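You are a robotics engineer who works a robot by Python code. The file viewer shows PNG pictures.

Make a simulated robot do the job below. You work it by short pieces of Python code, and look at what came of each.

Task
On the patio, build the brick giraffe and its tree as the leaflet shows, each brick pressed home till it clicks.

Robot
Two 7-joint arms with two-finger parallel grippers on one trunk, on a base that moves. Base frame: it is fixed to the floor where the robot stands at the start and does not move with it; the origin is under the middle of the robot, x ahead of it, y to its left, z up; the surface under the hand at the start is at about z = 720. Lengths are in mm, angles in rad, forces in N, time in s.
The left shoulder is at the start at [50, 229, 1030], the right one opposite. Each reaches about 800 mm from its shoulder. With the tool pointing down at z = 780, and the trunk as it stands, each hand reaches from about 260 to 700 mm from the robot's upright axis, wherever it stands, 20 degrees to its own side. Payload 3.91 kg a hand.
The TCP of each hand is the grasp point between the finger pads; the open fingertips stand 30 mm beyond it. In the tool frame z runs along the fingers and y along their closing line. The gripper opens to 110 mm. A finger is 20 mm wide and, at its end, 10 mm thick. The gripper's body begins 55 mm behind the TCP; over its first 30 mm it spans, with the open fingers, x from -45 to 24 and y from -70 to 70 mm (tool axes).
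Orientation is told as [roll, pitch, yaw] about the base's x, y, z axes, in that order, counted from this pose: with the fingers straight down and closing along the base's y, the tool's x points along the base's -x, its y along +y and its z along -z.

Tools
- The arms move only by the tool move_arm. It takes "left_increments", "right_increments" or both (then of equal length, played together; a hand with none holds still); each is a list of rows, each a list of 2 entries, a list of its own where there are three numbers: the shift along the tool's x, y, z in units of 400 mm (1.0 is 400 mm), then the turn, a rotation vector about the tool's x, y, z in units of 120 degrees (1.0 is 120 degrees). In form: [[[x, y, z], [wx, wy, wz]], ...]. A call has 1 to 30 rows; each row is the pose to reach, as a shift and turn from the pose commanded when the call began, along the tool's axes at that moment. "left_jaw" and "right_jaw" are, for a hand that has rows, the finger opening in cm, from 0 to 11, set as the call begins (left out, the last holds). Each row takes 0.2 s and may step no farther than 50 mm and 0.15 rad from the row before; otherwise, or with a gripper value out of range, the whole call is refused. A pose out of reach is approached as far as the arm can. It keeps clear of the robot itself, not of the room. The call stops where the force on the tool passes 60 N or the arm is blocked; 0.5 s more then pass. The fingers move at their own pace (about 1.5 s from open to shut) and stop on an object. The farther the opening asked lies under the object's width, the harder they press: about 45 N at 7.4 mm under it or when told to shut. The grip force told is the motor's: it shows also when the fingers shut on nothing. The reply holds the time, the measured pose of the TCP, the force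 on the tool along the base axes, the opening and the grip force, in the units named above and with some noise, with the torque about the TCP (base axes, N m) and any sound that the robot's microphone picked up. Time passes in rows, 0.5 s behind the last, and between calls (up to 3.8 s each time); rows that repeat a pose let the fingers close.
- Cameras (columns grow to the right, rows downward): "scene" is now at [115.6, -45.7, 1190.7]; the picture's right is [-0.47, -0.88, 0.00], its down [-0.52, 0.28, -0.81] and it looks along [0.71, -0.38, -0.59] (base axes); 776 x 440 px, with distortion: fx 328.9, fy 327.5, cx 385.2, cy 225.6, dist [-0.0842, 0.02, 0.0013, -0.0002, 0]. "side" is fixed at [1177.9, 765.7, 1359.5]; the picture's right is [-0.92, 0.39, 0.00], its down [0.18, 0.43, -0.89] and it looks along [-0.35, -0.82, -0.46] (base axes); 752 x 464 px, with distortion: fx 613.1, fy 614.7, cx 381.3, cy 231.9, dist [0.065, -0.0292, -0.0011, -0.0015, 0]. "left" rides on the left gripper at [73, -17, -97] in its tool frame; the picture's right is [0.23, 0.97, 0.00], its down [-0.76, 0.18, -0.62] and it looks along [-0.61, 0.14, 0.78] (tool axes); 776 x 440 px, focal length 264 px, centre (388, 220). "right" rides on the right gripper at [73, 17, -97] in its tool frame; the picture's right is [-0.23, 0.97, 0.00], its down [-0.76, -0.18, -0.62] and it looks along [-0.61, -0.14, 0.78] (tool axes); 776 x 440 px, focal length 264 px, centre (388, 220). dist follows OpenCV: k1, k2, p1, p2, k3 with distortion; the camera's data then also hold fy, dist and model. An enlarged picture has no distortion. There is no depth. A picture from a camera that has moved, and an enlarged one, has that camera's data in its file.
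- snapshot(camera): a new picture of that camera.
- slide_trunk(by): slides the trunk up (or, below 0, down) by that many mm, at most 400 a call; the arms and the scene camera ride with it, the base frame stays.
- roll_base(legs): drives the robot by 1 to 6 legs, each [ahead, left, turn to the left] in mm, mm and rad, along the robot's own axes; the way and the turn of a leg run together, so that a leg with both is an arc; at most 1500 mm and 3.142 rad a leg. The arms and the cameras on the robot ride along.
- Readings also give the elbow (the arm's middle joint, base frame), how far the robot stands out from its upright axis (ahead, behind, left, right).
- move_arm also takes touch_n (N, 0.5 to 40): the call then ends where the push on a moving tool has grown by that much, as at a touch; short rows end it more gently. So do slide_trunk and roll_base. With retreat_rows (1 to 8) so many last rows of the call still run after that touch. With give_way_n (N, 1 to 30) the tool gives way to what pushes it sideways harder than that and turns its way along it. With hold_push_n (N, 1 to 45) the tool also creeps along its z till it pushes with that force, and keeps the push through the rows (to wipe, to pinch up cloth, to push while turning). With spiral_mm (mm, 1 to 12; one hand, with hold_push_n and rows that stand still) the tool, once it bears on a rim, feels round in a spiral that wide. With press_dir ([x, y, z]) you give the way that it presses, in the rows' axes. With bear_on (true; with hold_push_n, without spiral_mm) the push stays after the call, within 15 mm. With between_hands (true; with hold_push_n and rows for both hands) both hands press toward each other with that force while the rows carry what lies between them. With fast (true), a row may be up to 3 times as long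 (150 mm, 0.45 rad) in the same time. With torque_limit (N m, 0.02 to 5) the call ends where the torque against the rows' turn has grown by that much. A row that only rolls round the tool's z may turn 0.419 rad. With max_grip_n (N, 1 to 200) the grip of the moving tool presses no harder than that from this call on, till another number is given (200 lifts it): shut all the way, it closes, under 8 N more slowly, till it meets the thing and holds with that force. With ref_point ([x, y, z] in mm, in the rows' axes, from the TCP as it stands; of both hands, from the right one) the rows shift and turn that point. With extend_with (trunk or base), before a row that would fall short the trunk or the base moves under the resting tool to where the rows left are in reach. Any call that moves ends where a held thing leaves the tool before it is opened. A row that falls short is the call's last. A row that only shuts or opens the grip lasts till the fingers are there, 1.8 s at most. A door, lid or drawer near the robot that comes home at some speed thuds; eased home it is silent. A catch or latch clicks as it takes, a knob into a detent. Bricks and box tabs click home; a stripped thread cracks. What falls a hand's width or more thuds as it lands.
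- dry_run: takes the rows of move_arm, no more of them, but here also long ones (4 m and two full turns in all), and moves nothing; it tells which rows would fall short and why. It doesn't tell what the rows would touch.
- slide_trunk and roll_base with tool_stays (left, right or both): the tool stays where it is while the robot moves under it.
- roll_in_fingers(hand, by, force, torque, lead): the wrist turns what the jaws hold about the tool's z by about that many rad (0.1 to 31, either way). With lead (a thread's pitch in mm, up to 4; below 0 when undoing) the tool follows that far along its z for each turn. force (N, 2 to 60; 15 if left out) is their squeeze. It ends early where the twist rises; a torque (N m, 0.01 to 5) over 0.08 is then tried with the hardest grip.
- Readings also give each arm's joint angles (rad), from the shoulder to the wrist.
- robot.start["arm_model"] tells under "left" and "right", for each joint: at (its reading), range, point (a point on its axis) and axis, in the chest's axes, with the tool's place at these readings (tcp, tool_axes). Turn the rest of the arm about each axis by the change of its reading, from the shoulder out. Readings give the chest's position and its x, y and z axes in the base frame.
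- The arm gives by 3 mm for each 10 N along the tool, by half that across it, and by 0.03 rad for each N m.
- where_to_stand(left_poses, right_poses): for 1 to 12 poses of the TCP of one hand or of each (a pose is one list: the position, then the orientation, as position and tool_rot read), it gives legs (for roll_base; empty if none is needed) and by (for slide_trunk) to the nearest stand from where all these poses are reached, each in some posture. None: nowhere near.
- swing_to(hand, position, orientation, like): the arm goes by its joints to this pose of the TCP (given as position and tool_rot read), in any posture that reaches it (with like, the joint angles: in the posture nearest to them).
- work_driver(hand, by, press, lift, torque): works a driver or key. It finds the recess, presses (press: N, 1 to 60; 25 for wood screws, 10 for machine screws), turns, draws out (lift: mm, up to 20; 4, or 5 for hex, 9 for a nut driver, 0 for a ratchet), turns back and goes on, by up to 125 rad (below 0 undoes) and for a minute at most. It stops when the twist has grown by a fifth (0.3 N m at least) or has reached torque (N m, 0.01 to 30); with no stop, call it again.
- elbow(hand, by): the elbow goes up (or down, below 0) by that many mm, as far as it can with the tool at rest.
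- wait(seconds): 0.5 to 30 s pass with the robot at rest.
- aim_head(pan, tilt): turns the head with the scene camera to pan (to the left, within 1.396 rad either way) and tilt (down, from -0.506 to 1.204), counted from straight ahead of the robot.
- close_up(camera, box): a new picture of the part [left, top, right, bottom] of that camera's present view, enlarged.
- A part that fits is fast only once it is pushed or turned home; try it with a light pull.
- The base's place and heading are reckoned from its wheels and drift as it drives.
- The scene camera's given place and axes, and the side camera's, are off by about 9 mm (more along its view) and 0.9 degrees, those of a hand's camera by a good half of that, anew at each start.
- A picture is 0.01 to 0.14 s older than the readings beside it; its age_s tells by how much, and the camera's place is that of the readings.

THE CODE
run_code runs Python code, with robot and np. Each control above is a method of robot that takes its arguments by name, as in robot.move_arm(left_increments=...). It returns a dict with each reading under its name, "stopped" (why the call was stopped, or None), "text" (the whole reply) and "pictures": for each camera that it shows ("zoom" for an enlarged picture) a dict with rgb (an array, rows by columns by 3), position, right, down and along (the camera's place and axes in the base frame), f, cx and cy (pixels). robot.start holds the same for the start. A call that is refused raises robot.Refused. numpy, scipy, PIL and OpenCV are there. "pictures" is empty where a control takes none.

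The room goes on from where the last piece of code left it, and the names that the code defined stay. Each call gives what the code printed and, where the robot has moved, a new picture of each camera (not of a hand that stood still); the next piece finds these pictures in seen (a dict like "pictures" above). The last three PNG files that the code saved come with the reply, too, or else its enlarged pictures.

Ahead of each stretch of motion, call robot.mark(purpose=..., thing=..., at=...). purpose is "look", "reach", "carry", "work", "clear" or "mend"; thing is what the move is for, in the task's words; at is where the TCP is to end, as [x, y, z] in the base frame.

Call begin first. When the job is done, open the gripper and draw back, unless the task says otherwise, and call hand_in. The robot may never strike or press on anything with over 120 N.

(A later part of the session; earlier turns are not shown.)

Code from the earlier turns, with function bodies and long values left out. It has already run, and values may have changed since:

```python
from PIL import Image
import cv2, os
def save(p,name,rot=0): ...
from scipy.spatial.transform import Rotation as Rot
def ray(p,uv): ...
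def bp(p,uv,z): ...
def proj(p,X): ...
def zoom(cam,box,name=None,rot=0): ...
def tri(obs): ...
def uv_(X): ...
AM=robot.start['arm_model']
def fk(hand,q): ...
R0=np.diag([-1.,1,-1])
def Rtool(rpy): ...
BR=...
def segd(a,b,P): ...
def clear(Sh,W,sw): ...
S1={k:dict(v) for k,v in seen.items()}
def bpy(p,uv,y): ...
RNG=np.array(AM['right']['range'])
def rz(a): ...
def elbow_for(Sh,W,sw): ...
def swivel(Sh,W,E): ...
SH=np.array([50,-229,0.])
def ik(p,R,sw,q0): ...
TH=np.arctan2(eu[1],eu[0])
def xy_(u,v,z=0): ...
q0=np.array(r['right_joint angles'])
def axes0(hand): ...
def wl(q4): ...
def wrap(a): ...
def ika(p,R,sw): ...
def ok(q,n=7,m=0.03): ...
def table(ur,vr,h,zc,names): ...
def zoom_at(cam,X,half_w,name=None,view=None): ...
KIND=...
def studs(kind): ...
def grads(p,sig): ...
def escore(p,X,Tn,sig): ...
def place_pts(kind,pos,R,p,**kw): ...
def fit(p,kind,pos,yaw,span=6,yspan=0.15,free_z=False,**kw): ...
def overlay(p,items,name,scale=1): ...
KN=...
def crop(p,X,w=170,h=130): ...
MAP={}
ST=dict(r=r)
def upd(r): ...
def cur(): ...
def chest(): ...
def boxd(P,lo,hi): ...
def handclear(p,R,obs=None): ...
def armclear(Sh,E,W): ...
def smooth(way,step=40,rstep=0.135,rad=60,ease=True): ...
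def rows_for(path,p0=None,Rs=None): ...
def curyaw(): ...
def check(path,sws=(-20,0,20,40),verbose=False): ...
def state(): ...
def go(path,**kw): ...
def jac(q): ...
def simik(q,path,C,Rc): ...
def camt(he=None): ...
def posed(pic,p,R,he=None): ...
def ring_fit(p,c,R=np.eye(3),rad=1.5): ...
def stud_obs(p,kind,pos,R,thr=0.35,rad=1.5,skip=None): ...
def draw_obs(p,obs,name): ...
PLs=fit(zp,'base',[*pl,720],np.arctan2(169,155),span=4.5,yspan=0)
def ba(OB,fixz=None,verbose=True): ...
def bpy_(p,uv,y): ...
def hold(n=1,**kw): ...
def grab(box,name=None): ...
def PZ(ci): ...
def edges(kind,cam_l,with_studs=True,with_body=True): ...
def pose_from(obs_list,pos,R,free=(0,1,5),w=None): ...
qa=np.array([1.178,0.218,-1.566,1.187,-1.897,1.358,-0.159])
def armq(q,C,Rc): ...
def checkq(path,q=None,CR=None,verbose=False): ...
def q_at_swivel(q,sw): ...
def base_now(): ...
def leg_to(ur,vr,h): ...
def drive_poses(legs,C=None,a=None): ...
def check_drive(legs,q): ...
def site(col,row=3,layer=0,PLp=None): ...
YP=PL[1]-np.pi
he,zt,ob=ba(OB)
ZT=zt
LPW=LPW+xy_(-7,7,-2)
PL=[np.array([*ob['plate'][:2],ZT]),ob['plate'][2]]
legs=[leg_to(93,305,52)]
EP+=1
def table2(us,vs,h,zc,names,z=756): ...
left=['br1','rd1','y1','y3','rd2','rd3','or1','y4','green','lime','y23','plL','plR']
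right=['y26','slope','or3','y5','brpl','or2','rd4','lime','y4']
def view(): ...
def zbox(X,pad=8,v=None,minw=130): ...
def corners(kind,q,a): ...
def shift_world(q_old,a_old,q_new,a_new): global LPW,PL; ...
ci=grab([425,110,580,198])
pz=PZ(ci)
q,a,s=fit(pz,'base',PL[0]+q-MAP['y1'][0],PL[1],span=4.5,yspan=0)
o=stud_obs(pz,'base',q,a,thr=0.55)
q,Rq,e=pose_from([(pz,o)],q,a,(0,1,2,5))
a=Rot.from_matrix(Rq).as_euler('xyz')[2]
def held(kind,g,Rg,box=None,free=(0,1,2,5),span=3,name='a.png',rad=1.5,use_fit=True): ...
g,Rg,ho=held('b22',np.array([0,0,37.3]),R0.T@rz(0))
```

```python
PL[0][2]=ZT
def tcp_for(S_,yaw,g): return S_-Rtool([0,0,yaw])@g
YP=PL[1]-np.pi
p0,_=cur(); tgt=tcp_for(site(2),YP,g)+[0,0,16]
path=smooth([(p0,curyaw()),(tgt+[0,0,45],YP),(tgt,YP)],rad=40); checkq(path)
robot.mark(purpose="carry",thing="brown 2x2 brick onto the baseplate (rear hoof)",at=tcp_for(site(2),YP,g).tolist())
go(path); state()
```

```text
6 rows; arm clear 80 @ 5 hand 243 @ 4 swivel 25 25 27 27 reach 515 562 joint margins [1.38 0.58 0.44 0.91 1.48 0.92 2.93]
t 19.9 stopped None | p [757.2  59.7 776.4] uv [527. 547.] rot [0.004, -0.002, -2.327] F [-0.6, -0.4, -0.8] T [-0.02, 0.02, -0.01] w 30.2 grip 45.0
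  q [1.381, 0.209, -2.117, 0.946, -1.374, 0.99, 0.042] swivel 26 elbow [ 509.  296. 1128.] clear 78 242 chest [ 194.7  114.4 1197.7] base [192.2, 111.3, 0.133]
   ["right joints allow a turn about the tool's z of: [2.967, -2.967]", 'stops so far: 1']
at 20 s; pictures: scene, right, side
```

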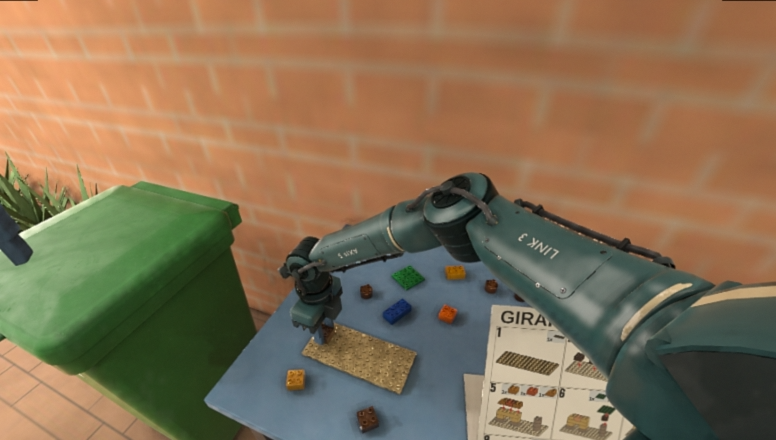

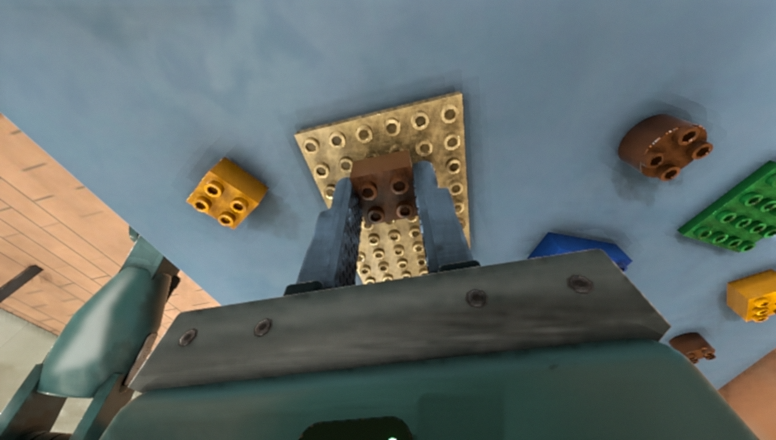

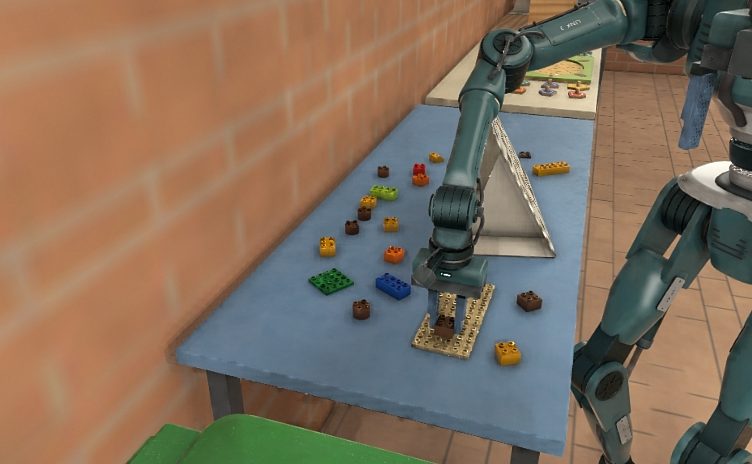

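```python
BUILT=[]   # (kind, col, row, layer, yaw relative to plate)
def built_poses(PLp=None):
    q,a=PL if PLp is None else PLp
    R=rz(a) if np.isscalar(a) else a
    return [(k,q+R@np.array([112-16*c,16*(r_-3),6.4+19.2*l]),R@rz(y)) for k,c,r_,l,y in BUILT]
def hits(o,X,c,R,lo,hi):
    a=(o-c)@R; d=(X-o)@R
    with np.errstate(divide='ignore',invalid='ignore'):
        t0=(np.array(lo)-a)/d; t1=(np.array(hi)-a)/d
    tn=np.minimum(t0,t1).max(-1); tf=np.maximum(t0,t1).min(-1)
    return (tn<tf)&(tn<0.985)&(tf>0)
def visible(X,heldb=None,others=()):
    """X: stud top centres (world); true where the whole ring is in sight of the right camera"""
    p,R=cur(); v=posed(dict(f=263.5,cx=388.,cy=220.),p,R); o=v['position']; w=ST['r']['right_gripper_width']/2
    X=np.array(X).reshape(-1,3); ring=np.array([[0,0,0]]+[[3.5*np.cos(t),3.5*np.sin(t),0] for t in np.arange(6)*np.pi/3]); Y=(X[:,None]+ring).reshape(-1,3)
    bad=np.zeros(len(Y),bool)
    for s in (-1,1):
        for lo,hi in (([-10,w,0],[10,w+10,30]),([-11,w,-60],[11,w+16,2])):
            lo=np.array(lo,float);hi=np.array(hi,float)
            if s<0: lo[1],hi[1]=-hi[1],-lo[1]
            bad|=hits(o,Y,p,R,lo,hi)
    bx=list(others)
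    if heldb: bx.append((heldb[0],p+R@heldb[1],R@heldb[2]))
    for k,q,Rq in bx:
        nx,ny,h,sh=KIND[k]; e=2 if sh=='round' else 0
        bad|=hits(o,Y,q,Rq,[-nx*8+e,-ny*8+e,0],[nx*8-e,ny*8-e,h+1])
    uv=proj(v,Y); dep=(Y-o)@v['along']
    bad|=(dep<20)|(uv[:,0]<2)|(uv[:,0]>774)|(uv[:,1]<2)|(uv[:,1]>np.interp(uv[:,0],[0,130,175,600,670,776],[436,385,310,246,322,436]))
    return ~bad.reshape(len(X),-1).any(1)
def model_studs():
    """all studs of plate and built bricks in the plate's frame"""
    out=[(s,-1) for s in studs('base')]
    for i,(k,q,R) in enumerate(built_poses([np.zeros(3),0.])): out+=[(q+R@s,i) for s in studs(k)]
    return np.array([o[0] for o in out]),np.array([o[1] for o in out])
def measure_plate(heldb=None,name='b.png',rad=2.5,free=(0,1,2,3,4,5),maxw=190,near=None):
    global PL
    SP,own=model_studs(); q,Rq=PL[0].copy(),rz(PL[1]); X=SP@Rq.T+q
    vis=visible(X,heldb,built_poses())
    v=posed(dict(f=263.5,cx=388.,cy=220.),*cur()); uv=proj(v,X)
    if near is not None: vis&=np.linalg.norm((X-cur()[0])[:,:2],axis=1)<near
    lo=uv[vis].min(0)-12; hi=uv[vis].max(0)+12; w=maxw; h=w*440/776
    nxs=max(1,int(np.ceil((hi[0]-lo[0]-20)/(w-20)))); nys=max(1,int(np.ceil((hi[1]-lo[1]-20)/(h-20))))
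    pics=[]
    for cy in (np.linspace(lo[1]+h/2,hi[1]-h/2,nys) if nys>1 else [(lo[1]+hi[1])/2]):
        for cx in (np.linspace(lo[0]+w/2,hi[0]-w/2,nxs) if nxs>1 else [(lo[0]+hi[0])/2]):
            cx=np.clip(cx,w/2,776-w/2); cy_=np.clip(cy,h/2,440-h/2)
            if (vis&(np.abs(uv[:,0]-cx)<w/2-6)&(np.abs(uv[:,1]-cy_)<h/2-6)).any(): pics.append(grab([cx-w/2,cy_-h/2,cx+w/2,cy_+h/2]))
    pzs=[PZ(c) for c in pics]
    for it,rr in enumerate((rad,0.8)):
        OL=[];OW=[]
        for pz in pzs:
            o=[];ow=[]
            for i in np.where(vis)[0]:
                t=ring_fit(pz,q+Rq@SP[i],Rq,rr)
                if t and t[1]>0.55: o.append((SP[i],t[0],t[1])); ow.append(own[i])
            OL.append((pz,o)); OW.append(ow)
        q,Rq,e=pose_from(OL,q,Rq,free if it else (0,1,2,5))
    eul=Rot.from_matrix(Rq).as_euler('xyz')
    res={}
    for (pz,o),ow in zip(OL,OW):
        for (s,uv_o,_),w_ in zip(o,ow):
            Xs=q+Rq@s; res.setdefault(int(w_),[]).append((bp(pz,uv_o,Xs[2])-Xs)@Rq)
    print('plate moved',(q-PL[0]).round(2),'yaw',round(np.degrees(wrap(eul[2]-PL[1])),2),'tilt',np.degrees(eul[:2]).round(2),'n',sum(len(o) for _,o in OL),'rms',round(e,2),{k:(len(v_),np.mean(v_,0)[:2].round(2).tolist()) for k,v_ in res.items() if k>=0})
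    ims=[]
    for pz,o in OL:
        draw_obs(pz,o,'/tmp/t.png'); ims.append(np.array(Image.open('/tmp/t.png')))
    if name:
        if len(ims)%2 and len(ims)>1: ims.append(ims[0]*0)
        save(ims[0] if len(ims)==1 else np.concatenate([np.concatenate(ims[i:i+2],1) for i in range(0,len(ims),2)],0),name)
    for pz in pzs:
        for k in [k for k in pz if k.startswith('_g')]: del pz[k]
    return q,Rq,OL,pics
hb=('b22',g,Rg)
q,Rq,OL,pics=measure_plate(hb)
def rel(q,Rq,col,row,layer,hb):
    """site minus held brick, in the plate's axes; and the turn that is left"""
    p,R=cur(); Sx=q+Rq@np.array([112-16*col,16*(row-3),6.4+19.2*layer]); B=p+R@hb[1]; RB=R@hb[2]
    k=np.round(Rot.from_matrix(Rq.T@RB).as_euler('zyx')[0]/(np.pi/2)); Rt=Rq@rz(k*np.pi/2)
    rv=Rot.from_matrix(Rt@RB.T).as_rotvec()
    print('to site (plate axes)',((Sx-B)@Rq).round(2),'turn left (deg, plate axes)',np.degrees(rv@Rq).round(2))
    return Sx,B,rv
Sx,B,rv=rel(q,Rq,2,3,0,hb)
```

```text
plate moved [ 0.56 -1.47 -1.02] yaw -0.01 tilt [ 0.11 -0.07] n 22 rms 0.47 {}
to site (plate axes) [  1.27  -0.64 -14.58] turn left (deg, plate axes) [ 0.34 -0.18  0.1 ]
at 20 s; pictures: t.png, b.png
```

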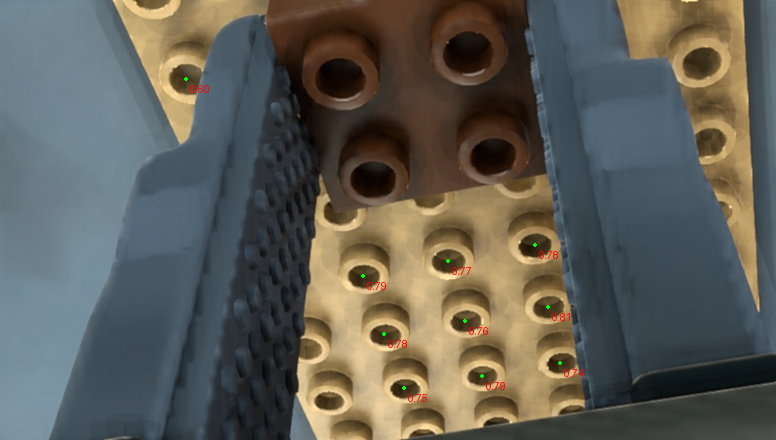

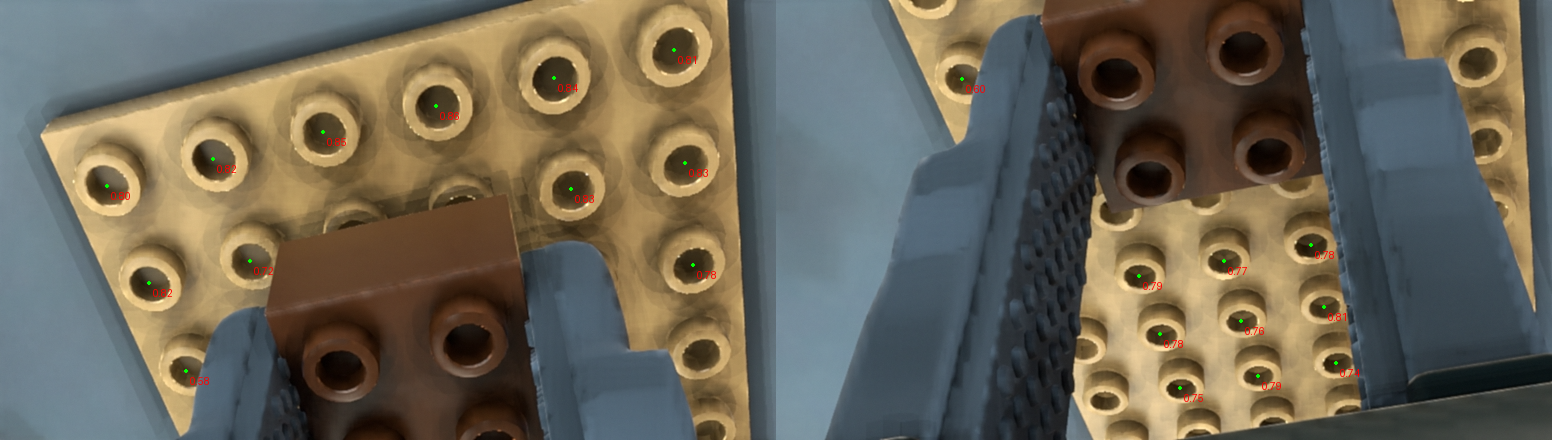

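```python
def setPL(q,Rq):
    shift=(q,Rot.from_matrix(Rq).as_euler('xyz')[2]); PL[0]=np.array([q[0],q[1],ZT]); PL[1]=shift[1]
setPL(q,Rq)
def rel_rows(steps,rv=np.zeros(3),hb=None):
    """steps: list of (world shift of the held brick, share of the turn); turn about the brick's underside"""
    p,R=cur(); out=[]
    for d,f in steps:
        Rr=Rot.from_rotvec(rv*f).as_matrix(); gw=R@hb[1] if hb else np.zeros(3)
        out.append([(R.T@(np.array(d)+gw-Rr@gw)/400).tolist(),(R.T@(rv*f)/(2*np.pi/3)).tolist()])
    return out
d=Sx-B; up=Rq[:,2]; lat=d-up*(d@up); dz=d@up
rows=rel_rows([(lat+up*(dz+5.5)*0.5,1),(lat+up*(dz+5.5)*0.9,1),(lat+up*(dz+5.5),1)],rv,hb)
upd(robot.move_arm(right_increments=rows)); state()
q,Rq,OL,pics=measure_plate(hb); Sx,B,rv=rel(q,Rq,2,3,0,hb); setPL(q,Rq)
```

```text
t 20.6 stopped None | p [760.   61.3 768.1] uv [528. 550.] rot [-0.008, 0.002, -2.326] F [0.4, 0.2, 0.9] T [-0.01, 0.01, -0.02] w 30.2 grip 44.9
  q [1.351, 0.197, -2.105, 0.897, -1.361, 0.984, 0.005] swivel 26 elbow [ 506.  297. 1123.] clear 73 245 chest [ 194.7  114.4 1197.7] base [192.2, 111.3, 0.133]
   ["right joints allow a turn about the tool's z of: [3.142, -2.967]", 'stops so far: 1']
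plate moved [ 0.68  1.27 -0.4 ] yaw 0.12 tilt [-0.   -0.03] n 17 rms 0.4 {}
to site (plate axes) [-0.56  0.43 -5.71] turn left (deg, plate axes) [-0.46  0.08  0.16]
at 21 s; pictures: scene, right, side, t.png, b.png
```

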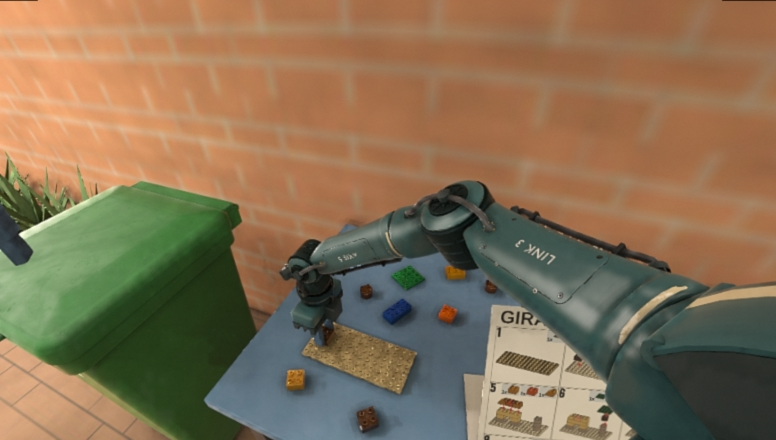

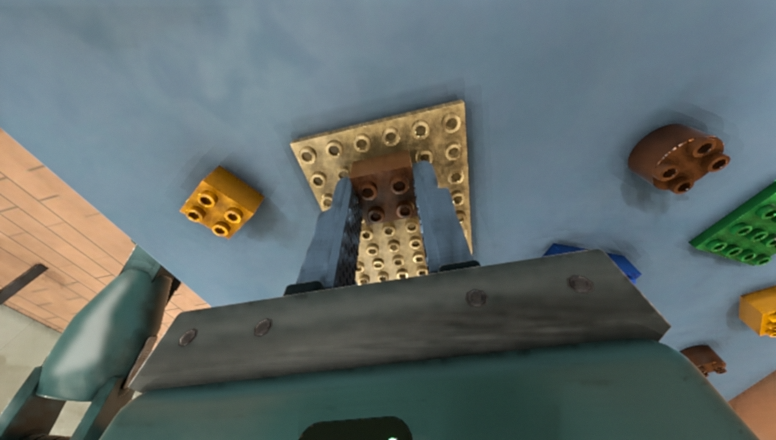

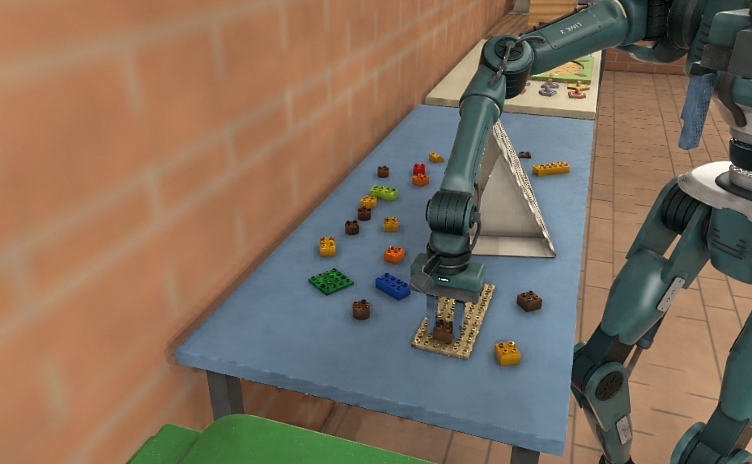

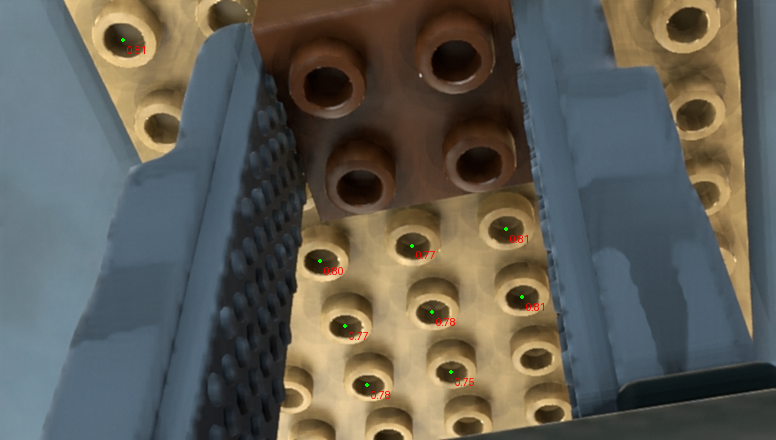

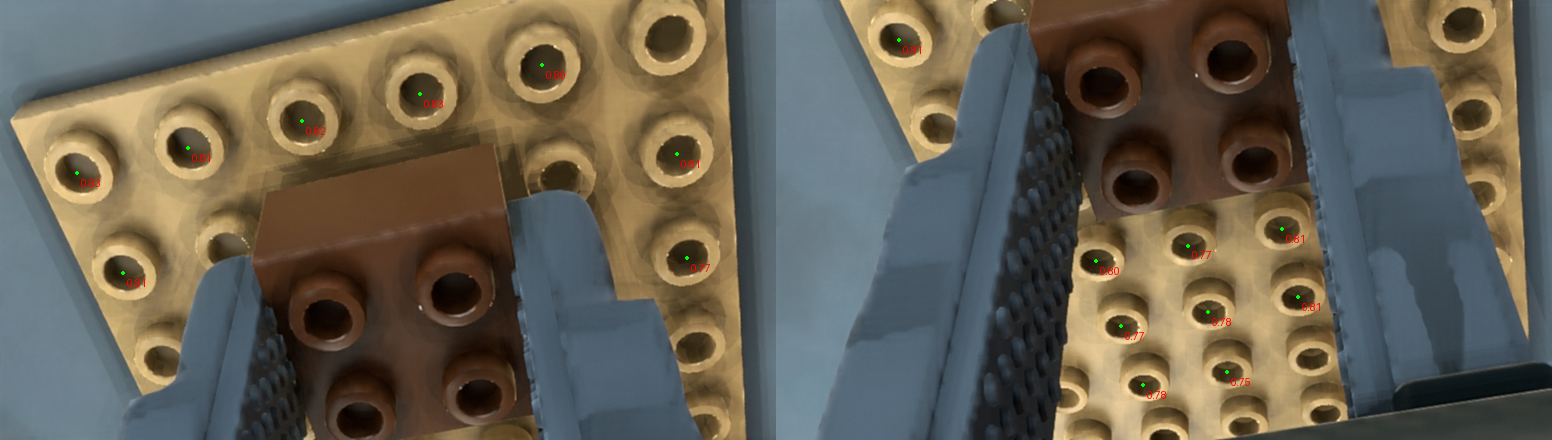

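```python
d=Sx-B; up=Rq[:,2]; lat=d-up*(d@up); dz=d@up
rows=rel_rows([(lat+up*(-0.5),1),(lat+up*(-2),1),(lat+up*(-4),1),(lat+up*dz,1),(lat+up*dz,1),(lat+up*dz,1)],rv*0.4,hb)
robot.mark(purpose="work",thing="press the brown brick home",at=(cur()[0]+d).tolist())
upd(robot.move_arm(right_increments=rows,touch_n=15)); state()
g,Rg,ho=held('b22',g,Rg,span=1.5); hb=('b22',g,Rg)
q,Rq,OL,pics=measure_plate(hb); Sx,B,rv=rel(q,Rq,2,3,0,hb); setPL(q,Rq)
zoom_at('side',site(2)+[0,-13,10],63,'c.png',S1['side'])
```

```text
t 22.0 stopped None | p [760.9  61.8 766.9] uv [528. 551.] rot [-0.002, -0.004, -2.329] F [-3.2, -1.5, 10.7] T [-0.27, 0.19, -0.05] w 30.2 grip 44.4
  q [1.34, 0.185, -2.103, 0.869, -1.358, 0.993, -0.005] swivel 26 elbow [ 501.  299. 1119.] clear 70 248 chest [ 194.4  113.8 1197.2] base [192.2, 111.3, 0.133]
   ["right joints allow a turn about the tool's z of: [3.142, -2.967]", 'stops so far: 1']
held [-0.353  0.358 37.48 ] rpy [0.   0.   0.03] n 4 rms 0.38
plate moved [0.44 0.43 0.14] yaw -0.09 tilt [-0.07  0.03] n 18 rms 0.37 {}
to site (plate axes) [-0.96  0.84 -4.49] turn left (deg, plate axes) [-0.19 -0.2   0.12]
at 22 s; pictures: scene, side, t.png, b.png, c.png
```

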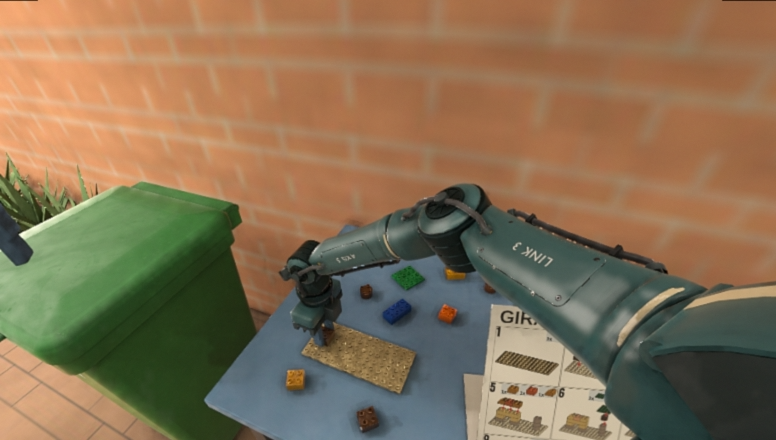

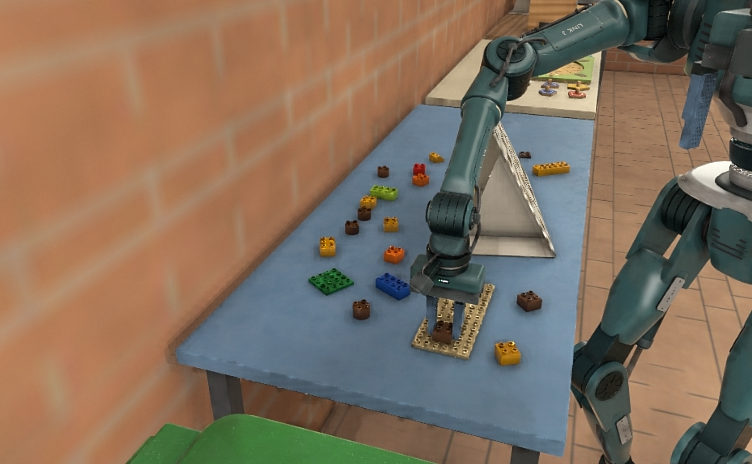

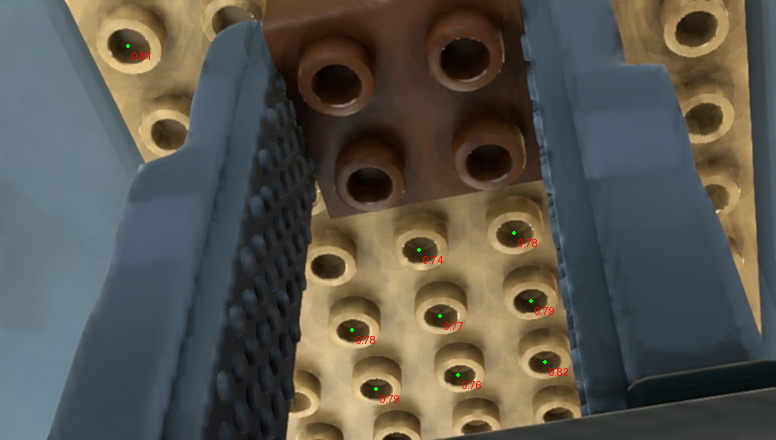

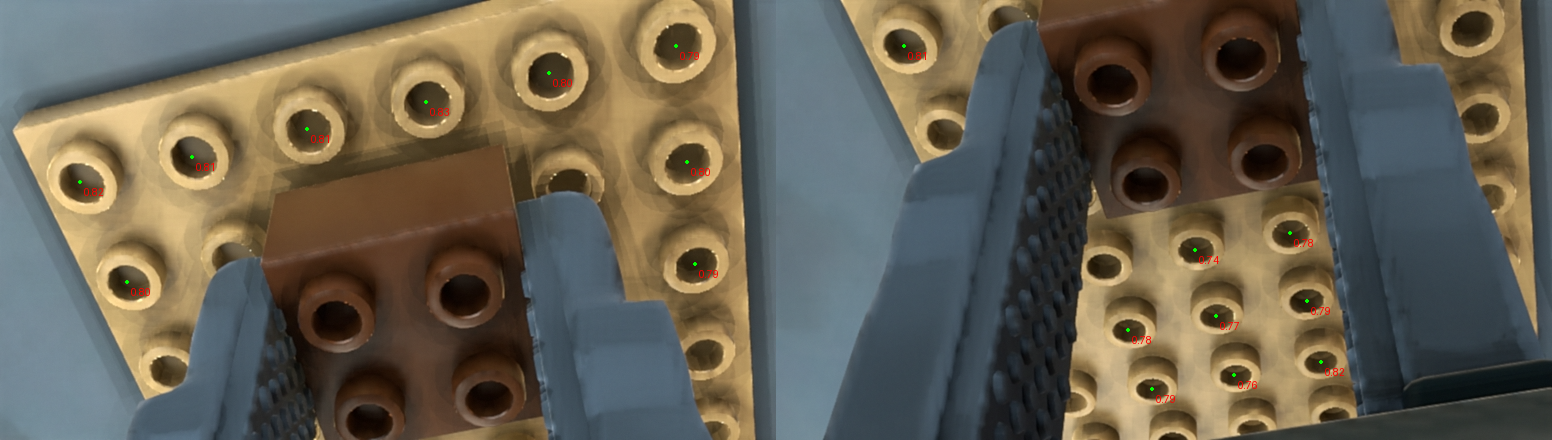

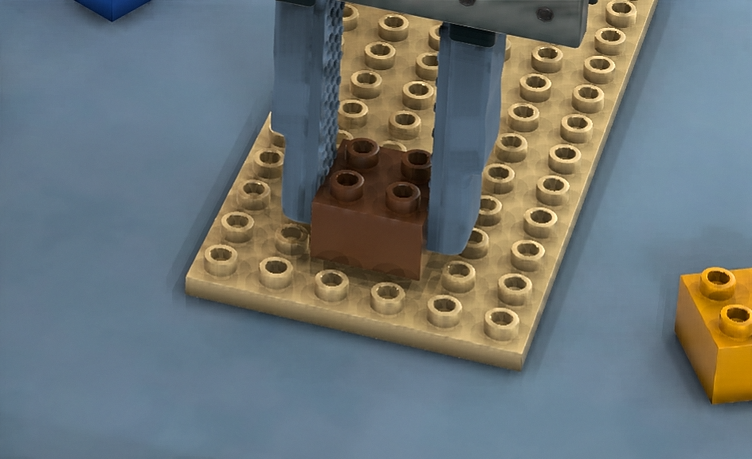

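```python
hold(3,hold_push_n=25,spiral_mm=2.5); state()
g,Rg,ho=held('b22',g,Rg,span=1.5); hb=('b22',g,Rg)
q,Rq,OL,pics=measure_plate(hb); Sx,B,rv=rel(q,Rq,2,3,0,hb); setPL(q,Rq)
zoom_at('side',site(2)+[0,-13,10],63,'c.png',S1['side'])
```

```text
t 34.5 stopped stopped in row 3 (right hand): it sank and bears again, or is held from two sides; the commanded pose is now the measured one | p [761.7  62.3 762.8] uv [528. 552.] rot [0.004, 0.015, -2.319] F [0.7, 0.5, 1.5] T [-0.01, 0.04, -0.02] w 30.2 grip 45.3
  q [1.335, 0.197, -2.096, 0.89, -1.391, 0.97, 0.009] swivel 25 elbow [ 504.  297. 1116.] clear 67 245 chest [ 194.7  114.9 1197.5] base [192.3, 111.3, 0.133]
   ["right joints allow a turn about the tool's z of: [2.967, -2.967]", 'the right tool went since the first touch: [0.3, -0.1, -4.2]', 'heard: click', 'stops so far: 1', 'stopped in row 3 (right hand): it sank and bears again, or is held from two sides; the commanded pose is now the measured one']
held [-0.119  0.406 37.171] rpy [ 0.    0.   -0.14] n 4 rms 0.39
plate moved [2.36 1.15 0.08] yaw -0.11 tilt [ 0.07 -0.13] n 16 rms 0.34 {}
to site (plate axes) [-0.39  0.24 -0.54] turn left (deg, plate axes) [ 0.29  0.73 -0.39]
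at 35 s; pictures: scene, right, side, t.png, b.png, c.png
```

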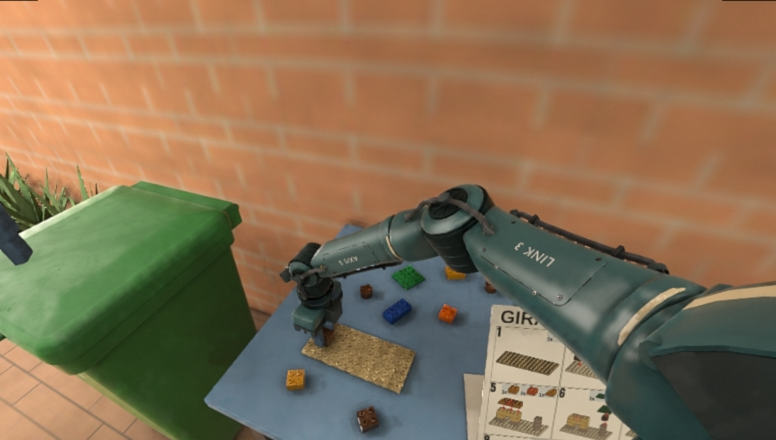

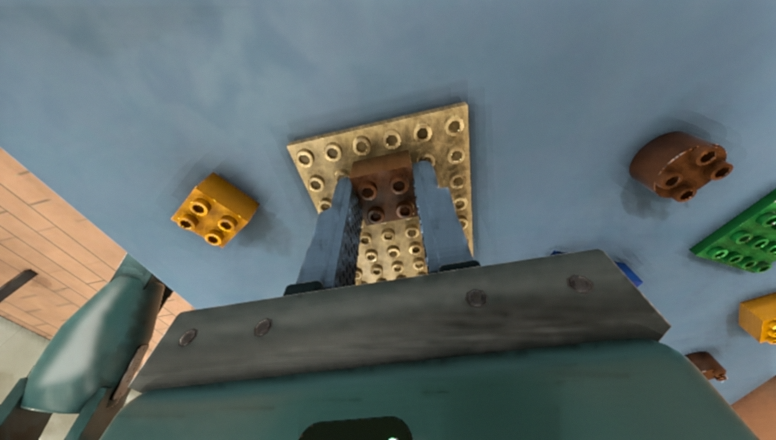

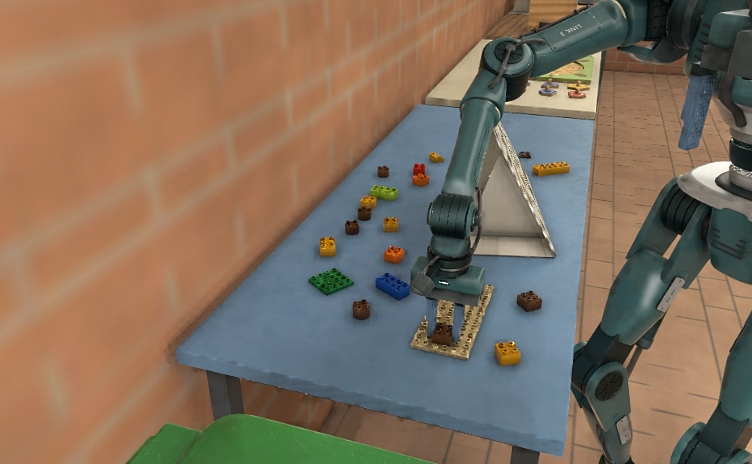

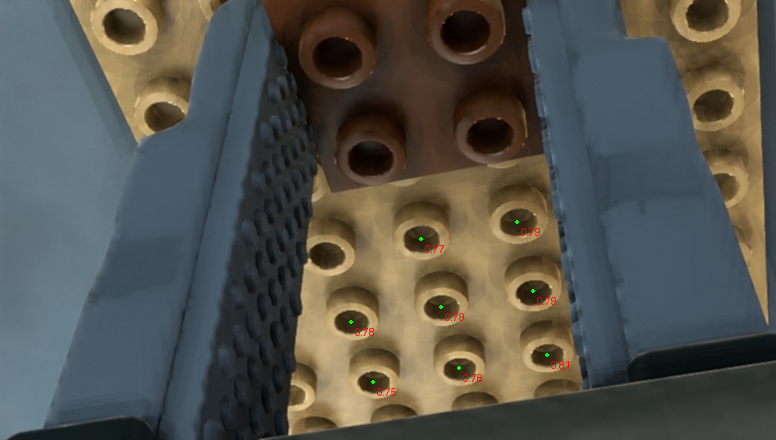

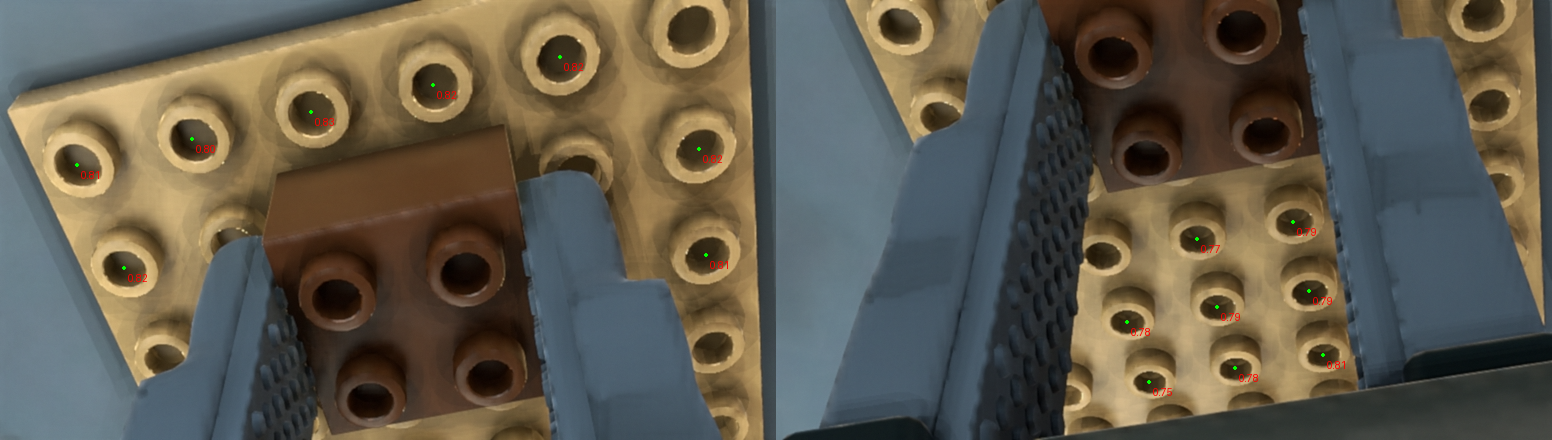

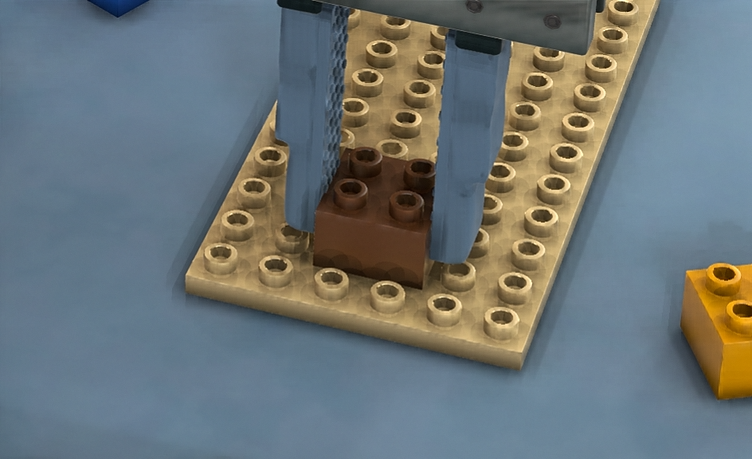

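```python
BUILT.append(('b22',2,3,0,0.)); del MAP['br2']
def side_plate():
    z=zoom_at('side',PL[0]+[0,-13,8],80,None,S1['side']); q,a,s=fit(z,'base',*ST.get('sp',PLs[:2]),span=3,yspan=0,with_body=False)
    print('plate in side camera: moved',(q-PLs[0])[:2].round(2),round(np.degrees(a-PLs[1]),2),'score',round(s,2)); ST['sp']=(q,a)
side_plate()
ST['cR']=cur()[1]
def mv(rows,**kw):
    r=upd(robot.move_arm(right_increments=rows,**kw))
    if 'commanded pose is now' in r['text']: ST['cR']=cur()[1]
    else: ST['cR']=ST['cR']@Rot.from_rotvec(np.array(rows[-1][1])*2*np.pi/3).as_matrix()
    return r
def go(path,pre=0,**kw):
    rows=[[[0,0,0],[0,0,0]]]*pre+rows_for(path,cur()[0],ST['cR']); assert len(rows)<=30,len(rows)
    return mv(rows,**kw)
def hold(n=1,**kw): return mv([[[0,0,0],[0,0,0]]]*n,**kw)
def near_yaw(a,pref,mod=np.pi/2): return a+np.round((pref-a)/mod)*mod
def curyaw():
    y=ST['r']['right_tool_rot'][2]; return y-2*np.pi if y>0.8 else y
n='br1'; yw=near_yaw(MAP[n][1],np.radians(-90)); p0,_=cur(); T=MAP[n][0]+[0,0,37.5]
path=smooth([(p0,curyaw()),(p0+[0,0,45],curyaw()),(T+[0,0,50],yw),(T+[0,0,35],yw)],rad=30); checkq(path+[(T,yw)])
robot.mark(purpose="clear",thing="let go of the rear hoof, then reach for the second brown 2x2 brick",at=(p0+[0,0,30]).tolist())
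go(path[:2],pre=2,right_jaw=5.5) if False else None
robot.mark(purpose="reach",thing="second brown 2x2 brick (front hoof)",at=T.tolist())
go(path,pre=2,right_jaw=5.5); state()
def look(n,span=6,name='a.png'):
    k=KN[n]; ci=grab(zbox(corners(k,*MAP[n]),pad=14)); pz=PZ(ci)
    q,a,s=fit(pz,k,*MAP[n],span=span,yspan=0); o=stud_obs(pz,k,q,a,thr=0.5,rad=1.0); e=-1
    if len(o)>=3: q,Rq,e=pose_from([(pz,o)],q,a,(0,1,2,5)); a=a+wrap(Rot.from_matrix(Rq).as_euler('xyz')[2]-a)
    print(n,'off map',(q-MAP[n][0]).round(1),round(np.degrees(a-MAP[n][1]),1),'score',round(s,2),'n',len(o),'rms',round(e,2))
    overlay(pz,[(k,q,a)],name); return q,a
bq,ba_=look(n)
```

```text
plate in side camera: moved [1.73 0.61] -0.24 score 0.39
10 rows; arm clear 50 @ 9 hand 96 @ 9 swivel 25 25 30 30 reach 384 564 joint margins [1.38 0.61 0.22 0.6  0.94 0.99 2.91]
t 37.6 stopped None | p [566.7  29.4 791.1] uv [404. 398.] rot [0.003, -0.004, -1.554] F [-0.5, -0.1, 1.1] T [-0.02, -0.02, -0.04] w 55.4 grip 0.0
  q [1.454, 0.532, -2.197, 1.888, -1.936, 0.97, 0.045] swivel 21 elbow [ 563.  213. 1157.] clear 54 102 chest [ 195.9  114.3 1201. ] base [192.3, 111.3, 0.133]
   ["right joints allow a turn about the tool's z of: [3.142, -3.142]", 'stops so far: 1']
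br1 off map [ 0.7 -1.6  0.9] 0.0 score 0.67 n 4 rms 0.16
at 38 s; pictures: scene, right, side, a.png
```

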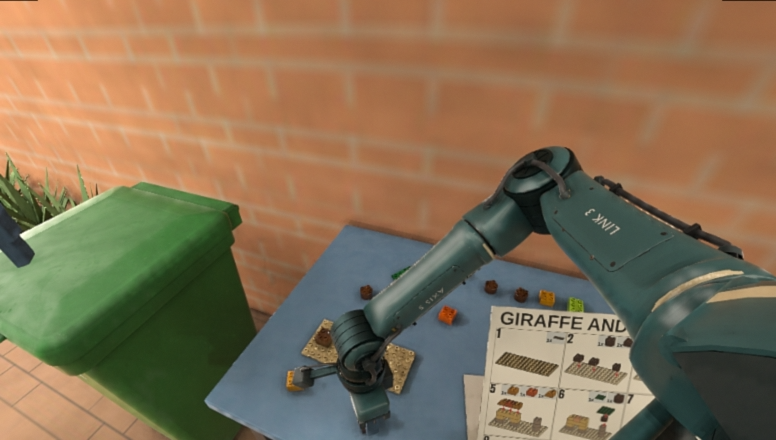

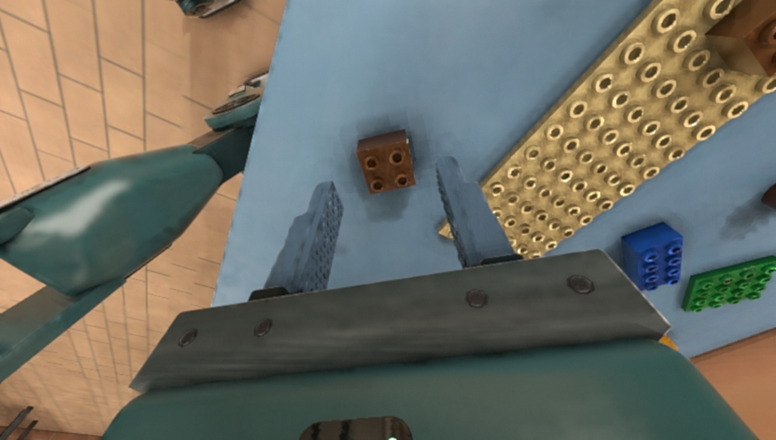

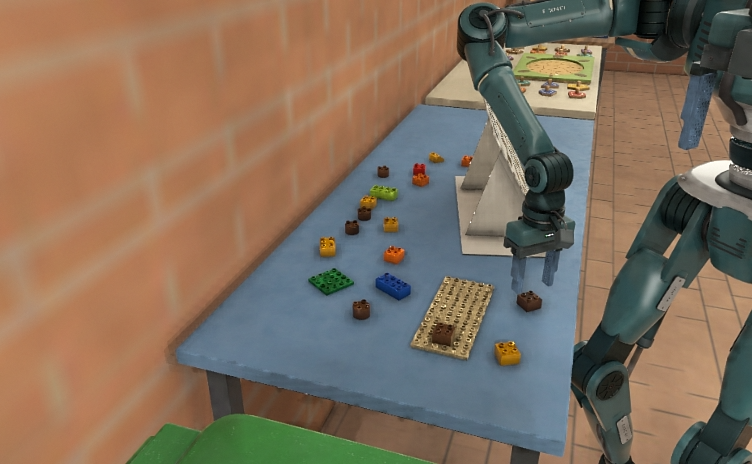

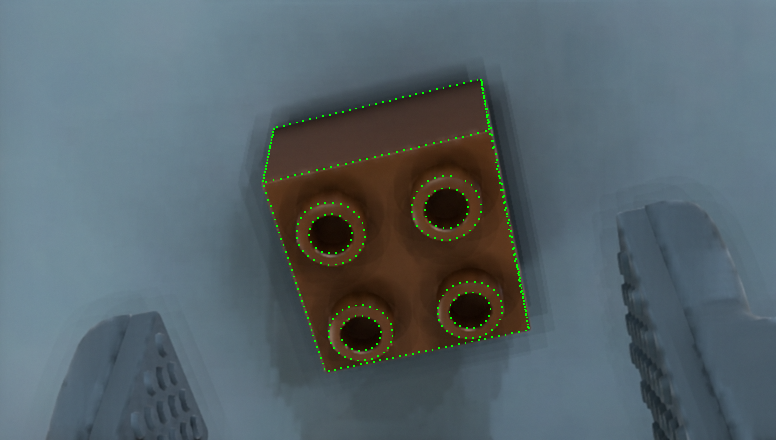

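```python
def simik(q,path,C,Rc,m=0.40,gain=0.5):
    q=np.array(q,float); out=[]
    for p,y in path:
        pt=Rc.T@(p-C); Rt=Rc.T@(Rtool([0,0,y]) if np.isscalar(y) else y)
        for it in range(40):
            t,R,J=jac(q); e=np.r_[(pt-t)/1000,Rot.from_matrix(Rt@R.T).as_rotvec()]
            Jp=J.T@np.linalg.inv(J@J.T+1e-5*np.eye(6)); dq=Jp@e
            if it<6:
                push=np.maximum(0,m-(q-RNG[:,0]))-np.maximum(0,m-(RNG[:,1]-q)); push[3]=0
                dq=dq+gain*(push-Jp@(J@push))
            elif np.linalg.norm(e)<1e-4: break
            dq*=min(1,0.08/max(np.abs(dq).max(),1e-9)); q=q+dq
        out.append(q.copy())
    return out
def jac(q):
    m=AM['right']; R=np.eye(3); t=np.zeros(3); ax=[];pp=[]
    for i in range(7):
        p=np.array(m['point'][i]); a=np.array(m['axis'][i]); a=a/np.linalg.norm(a); ax.append(R@a); pp.append(R@p+t)
        Ri=cv2.Rodrigues(a*(q[i]-m['at'][i]))[0]; t=R@(p-Ri@p)+t; R=R@Ri
    T=R@np.array(m['tcp'])+t; ax=np.array(ax)
    return T,R@np.array(m['tool_axes']).T,np.r_[np.cross(ax,T-np.array(pp)).T/1000,ax.T]
path1=smooth([(np.array([368.8,-194,1077.]),0),(np.array([482,-36,1010.]),-1.6),(np.array([507,-41,820.]),np.radians(-113.5))],rad=120)
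for m_,gn in ((0.3,0.5),(0.4,0.2),(0.4,0.5),(0.5,0.1),(0.5,0.5)):
    print(m_,gn,simik(q0,path1,np.array([0,0.7,1197.]),np.eye(3),m_,gn)[-1],simik([1.335,0.197,-2.096,0.89,-1.391,0.97,0.009],path,*chest(),m_,gn)[-1])
print(qa,ST['r']['right_joint angles'])
def pick(n,bq,ba_,yw,gz=37.5,jaw=2.0,off=(0,0)):
    p0,_=cur(); T=bq+rz(ba_)@np.array([off[0],off[1],gz]); h=p0[2]-T[2]
    path=smooth([(p0,curyaw()),(T+[0,0,h*0.55],yw),(T,yw)],step=18,rad=10)
    go(path); hold(1,right_jaw=jaw); state(); p,R=cur()
    return R.T@(bq-p)*[1,0,1],R0.T@rz(ba_-yw)
yw=near_yaw(ba_,yw); g,Rg=pick(n,bq,ba_,yw)
YP=PL[1]-np.pi; p0,_=cur(); tgt=tcp_for(site(6),YP,g)+[0,0,12]
path=smooth([(p0,curyaw()),(p0+[0,0,45],curyaw()),(tgt+[0,0,35],YP),(tgt,YP)],rad=30); checkq(path)
```

```text
0.3 0.5 [ 1.218  0.219 -1.631  1.187 -1.846  1.32  -0.148] [ 1.511  0.494 -2.274  1.889 -1.906  0.906  0.069]
0.4 0.2 [ 1.258  0.215 -1.699  1.187 -1.79   1.28  -0.137] [ 1.461  0.528 -2.208  1.889 -1.931  0.96   0.045]
0.4 0.5 [ 1.305  0.208 -1.78   1.187 -1.723  1.233 -0.128] [ 1.435  0.544 -2.174  1.889 -1.944  0.986  0.033]
0.5 0.1 [ 1.273  0.213 -1.724  1.187 -1.77   1.266 -0.134] [ 1.428  0.548 -2.164  1.889 -1.947  0.993  0.03 ]
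0.5 0.5 [ 1.391  0.183 -1.931  1.187 -1.595  1.143 -0.119] [ 1.357  0.585 -2.073  1.889 -1.981  1.06  -0.003]
[ 1.178  0.218 -1.566  1.187 -1.897  1.358 -0.159] [1.454, 0.532, -2.197, 1.888, -1.936, 0.97, 0.045]
t 39.6 stopped None | p [566.1  28.  756.4] uv [405. 397.] rot [-0.002, -0.005, -1.548] F [-0.2, -0.1, -0.4] T [0.03, 0.02, 0.02] w 30.2 grip 44.3
  q [1.365, 0.51, -2.194, 1.805, -1.983, 0.939, 0.024] swivel 20 elbow [ 557.  216. 1129.] clear 30 95 chest [ 196.8  113.9 1199.1] base [192.2, 111.3, 0.133]
   ["right joints allow a turn about the tool's z of: [3.84, -3.142]", 'stops so far: 1']
9 rows; arm clear 39 @ 0 hand 97 @ 0 swivel 19 18 19 19 reach 393 516 joint margins [1.52 0.85 0.4  0.64 0.89 0.95 2.79]
at 40 s; pictures: scene, right, side
```

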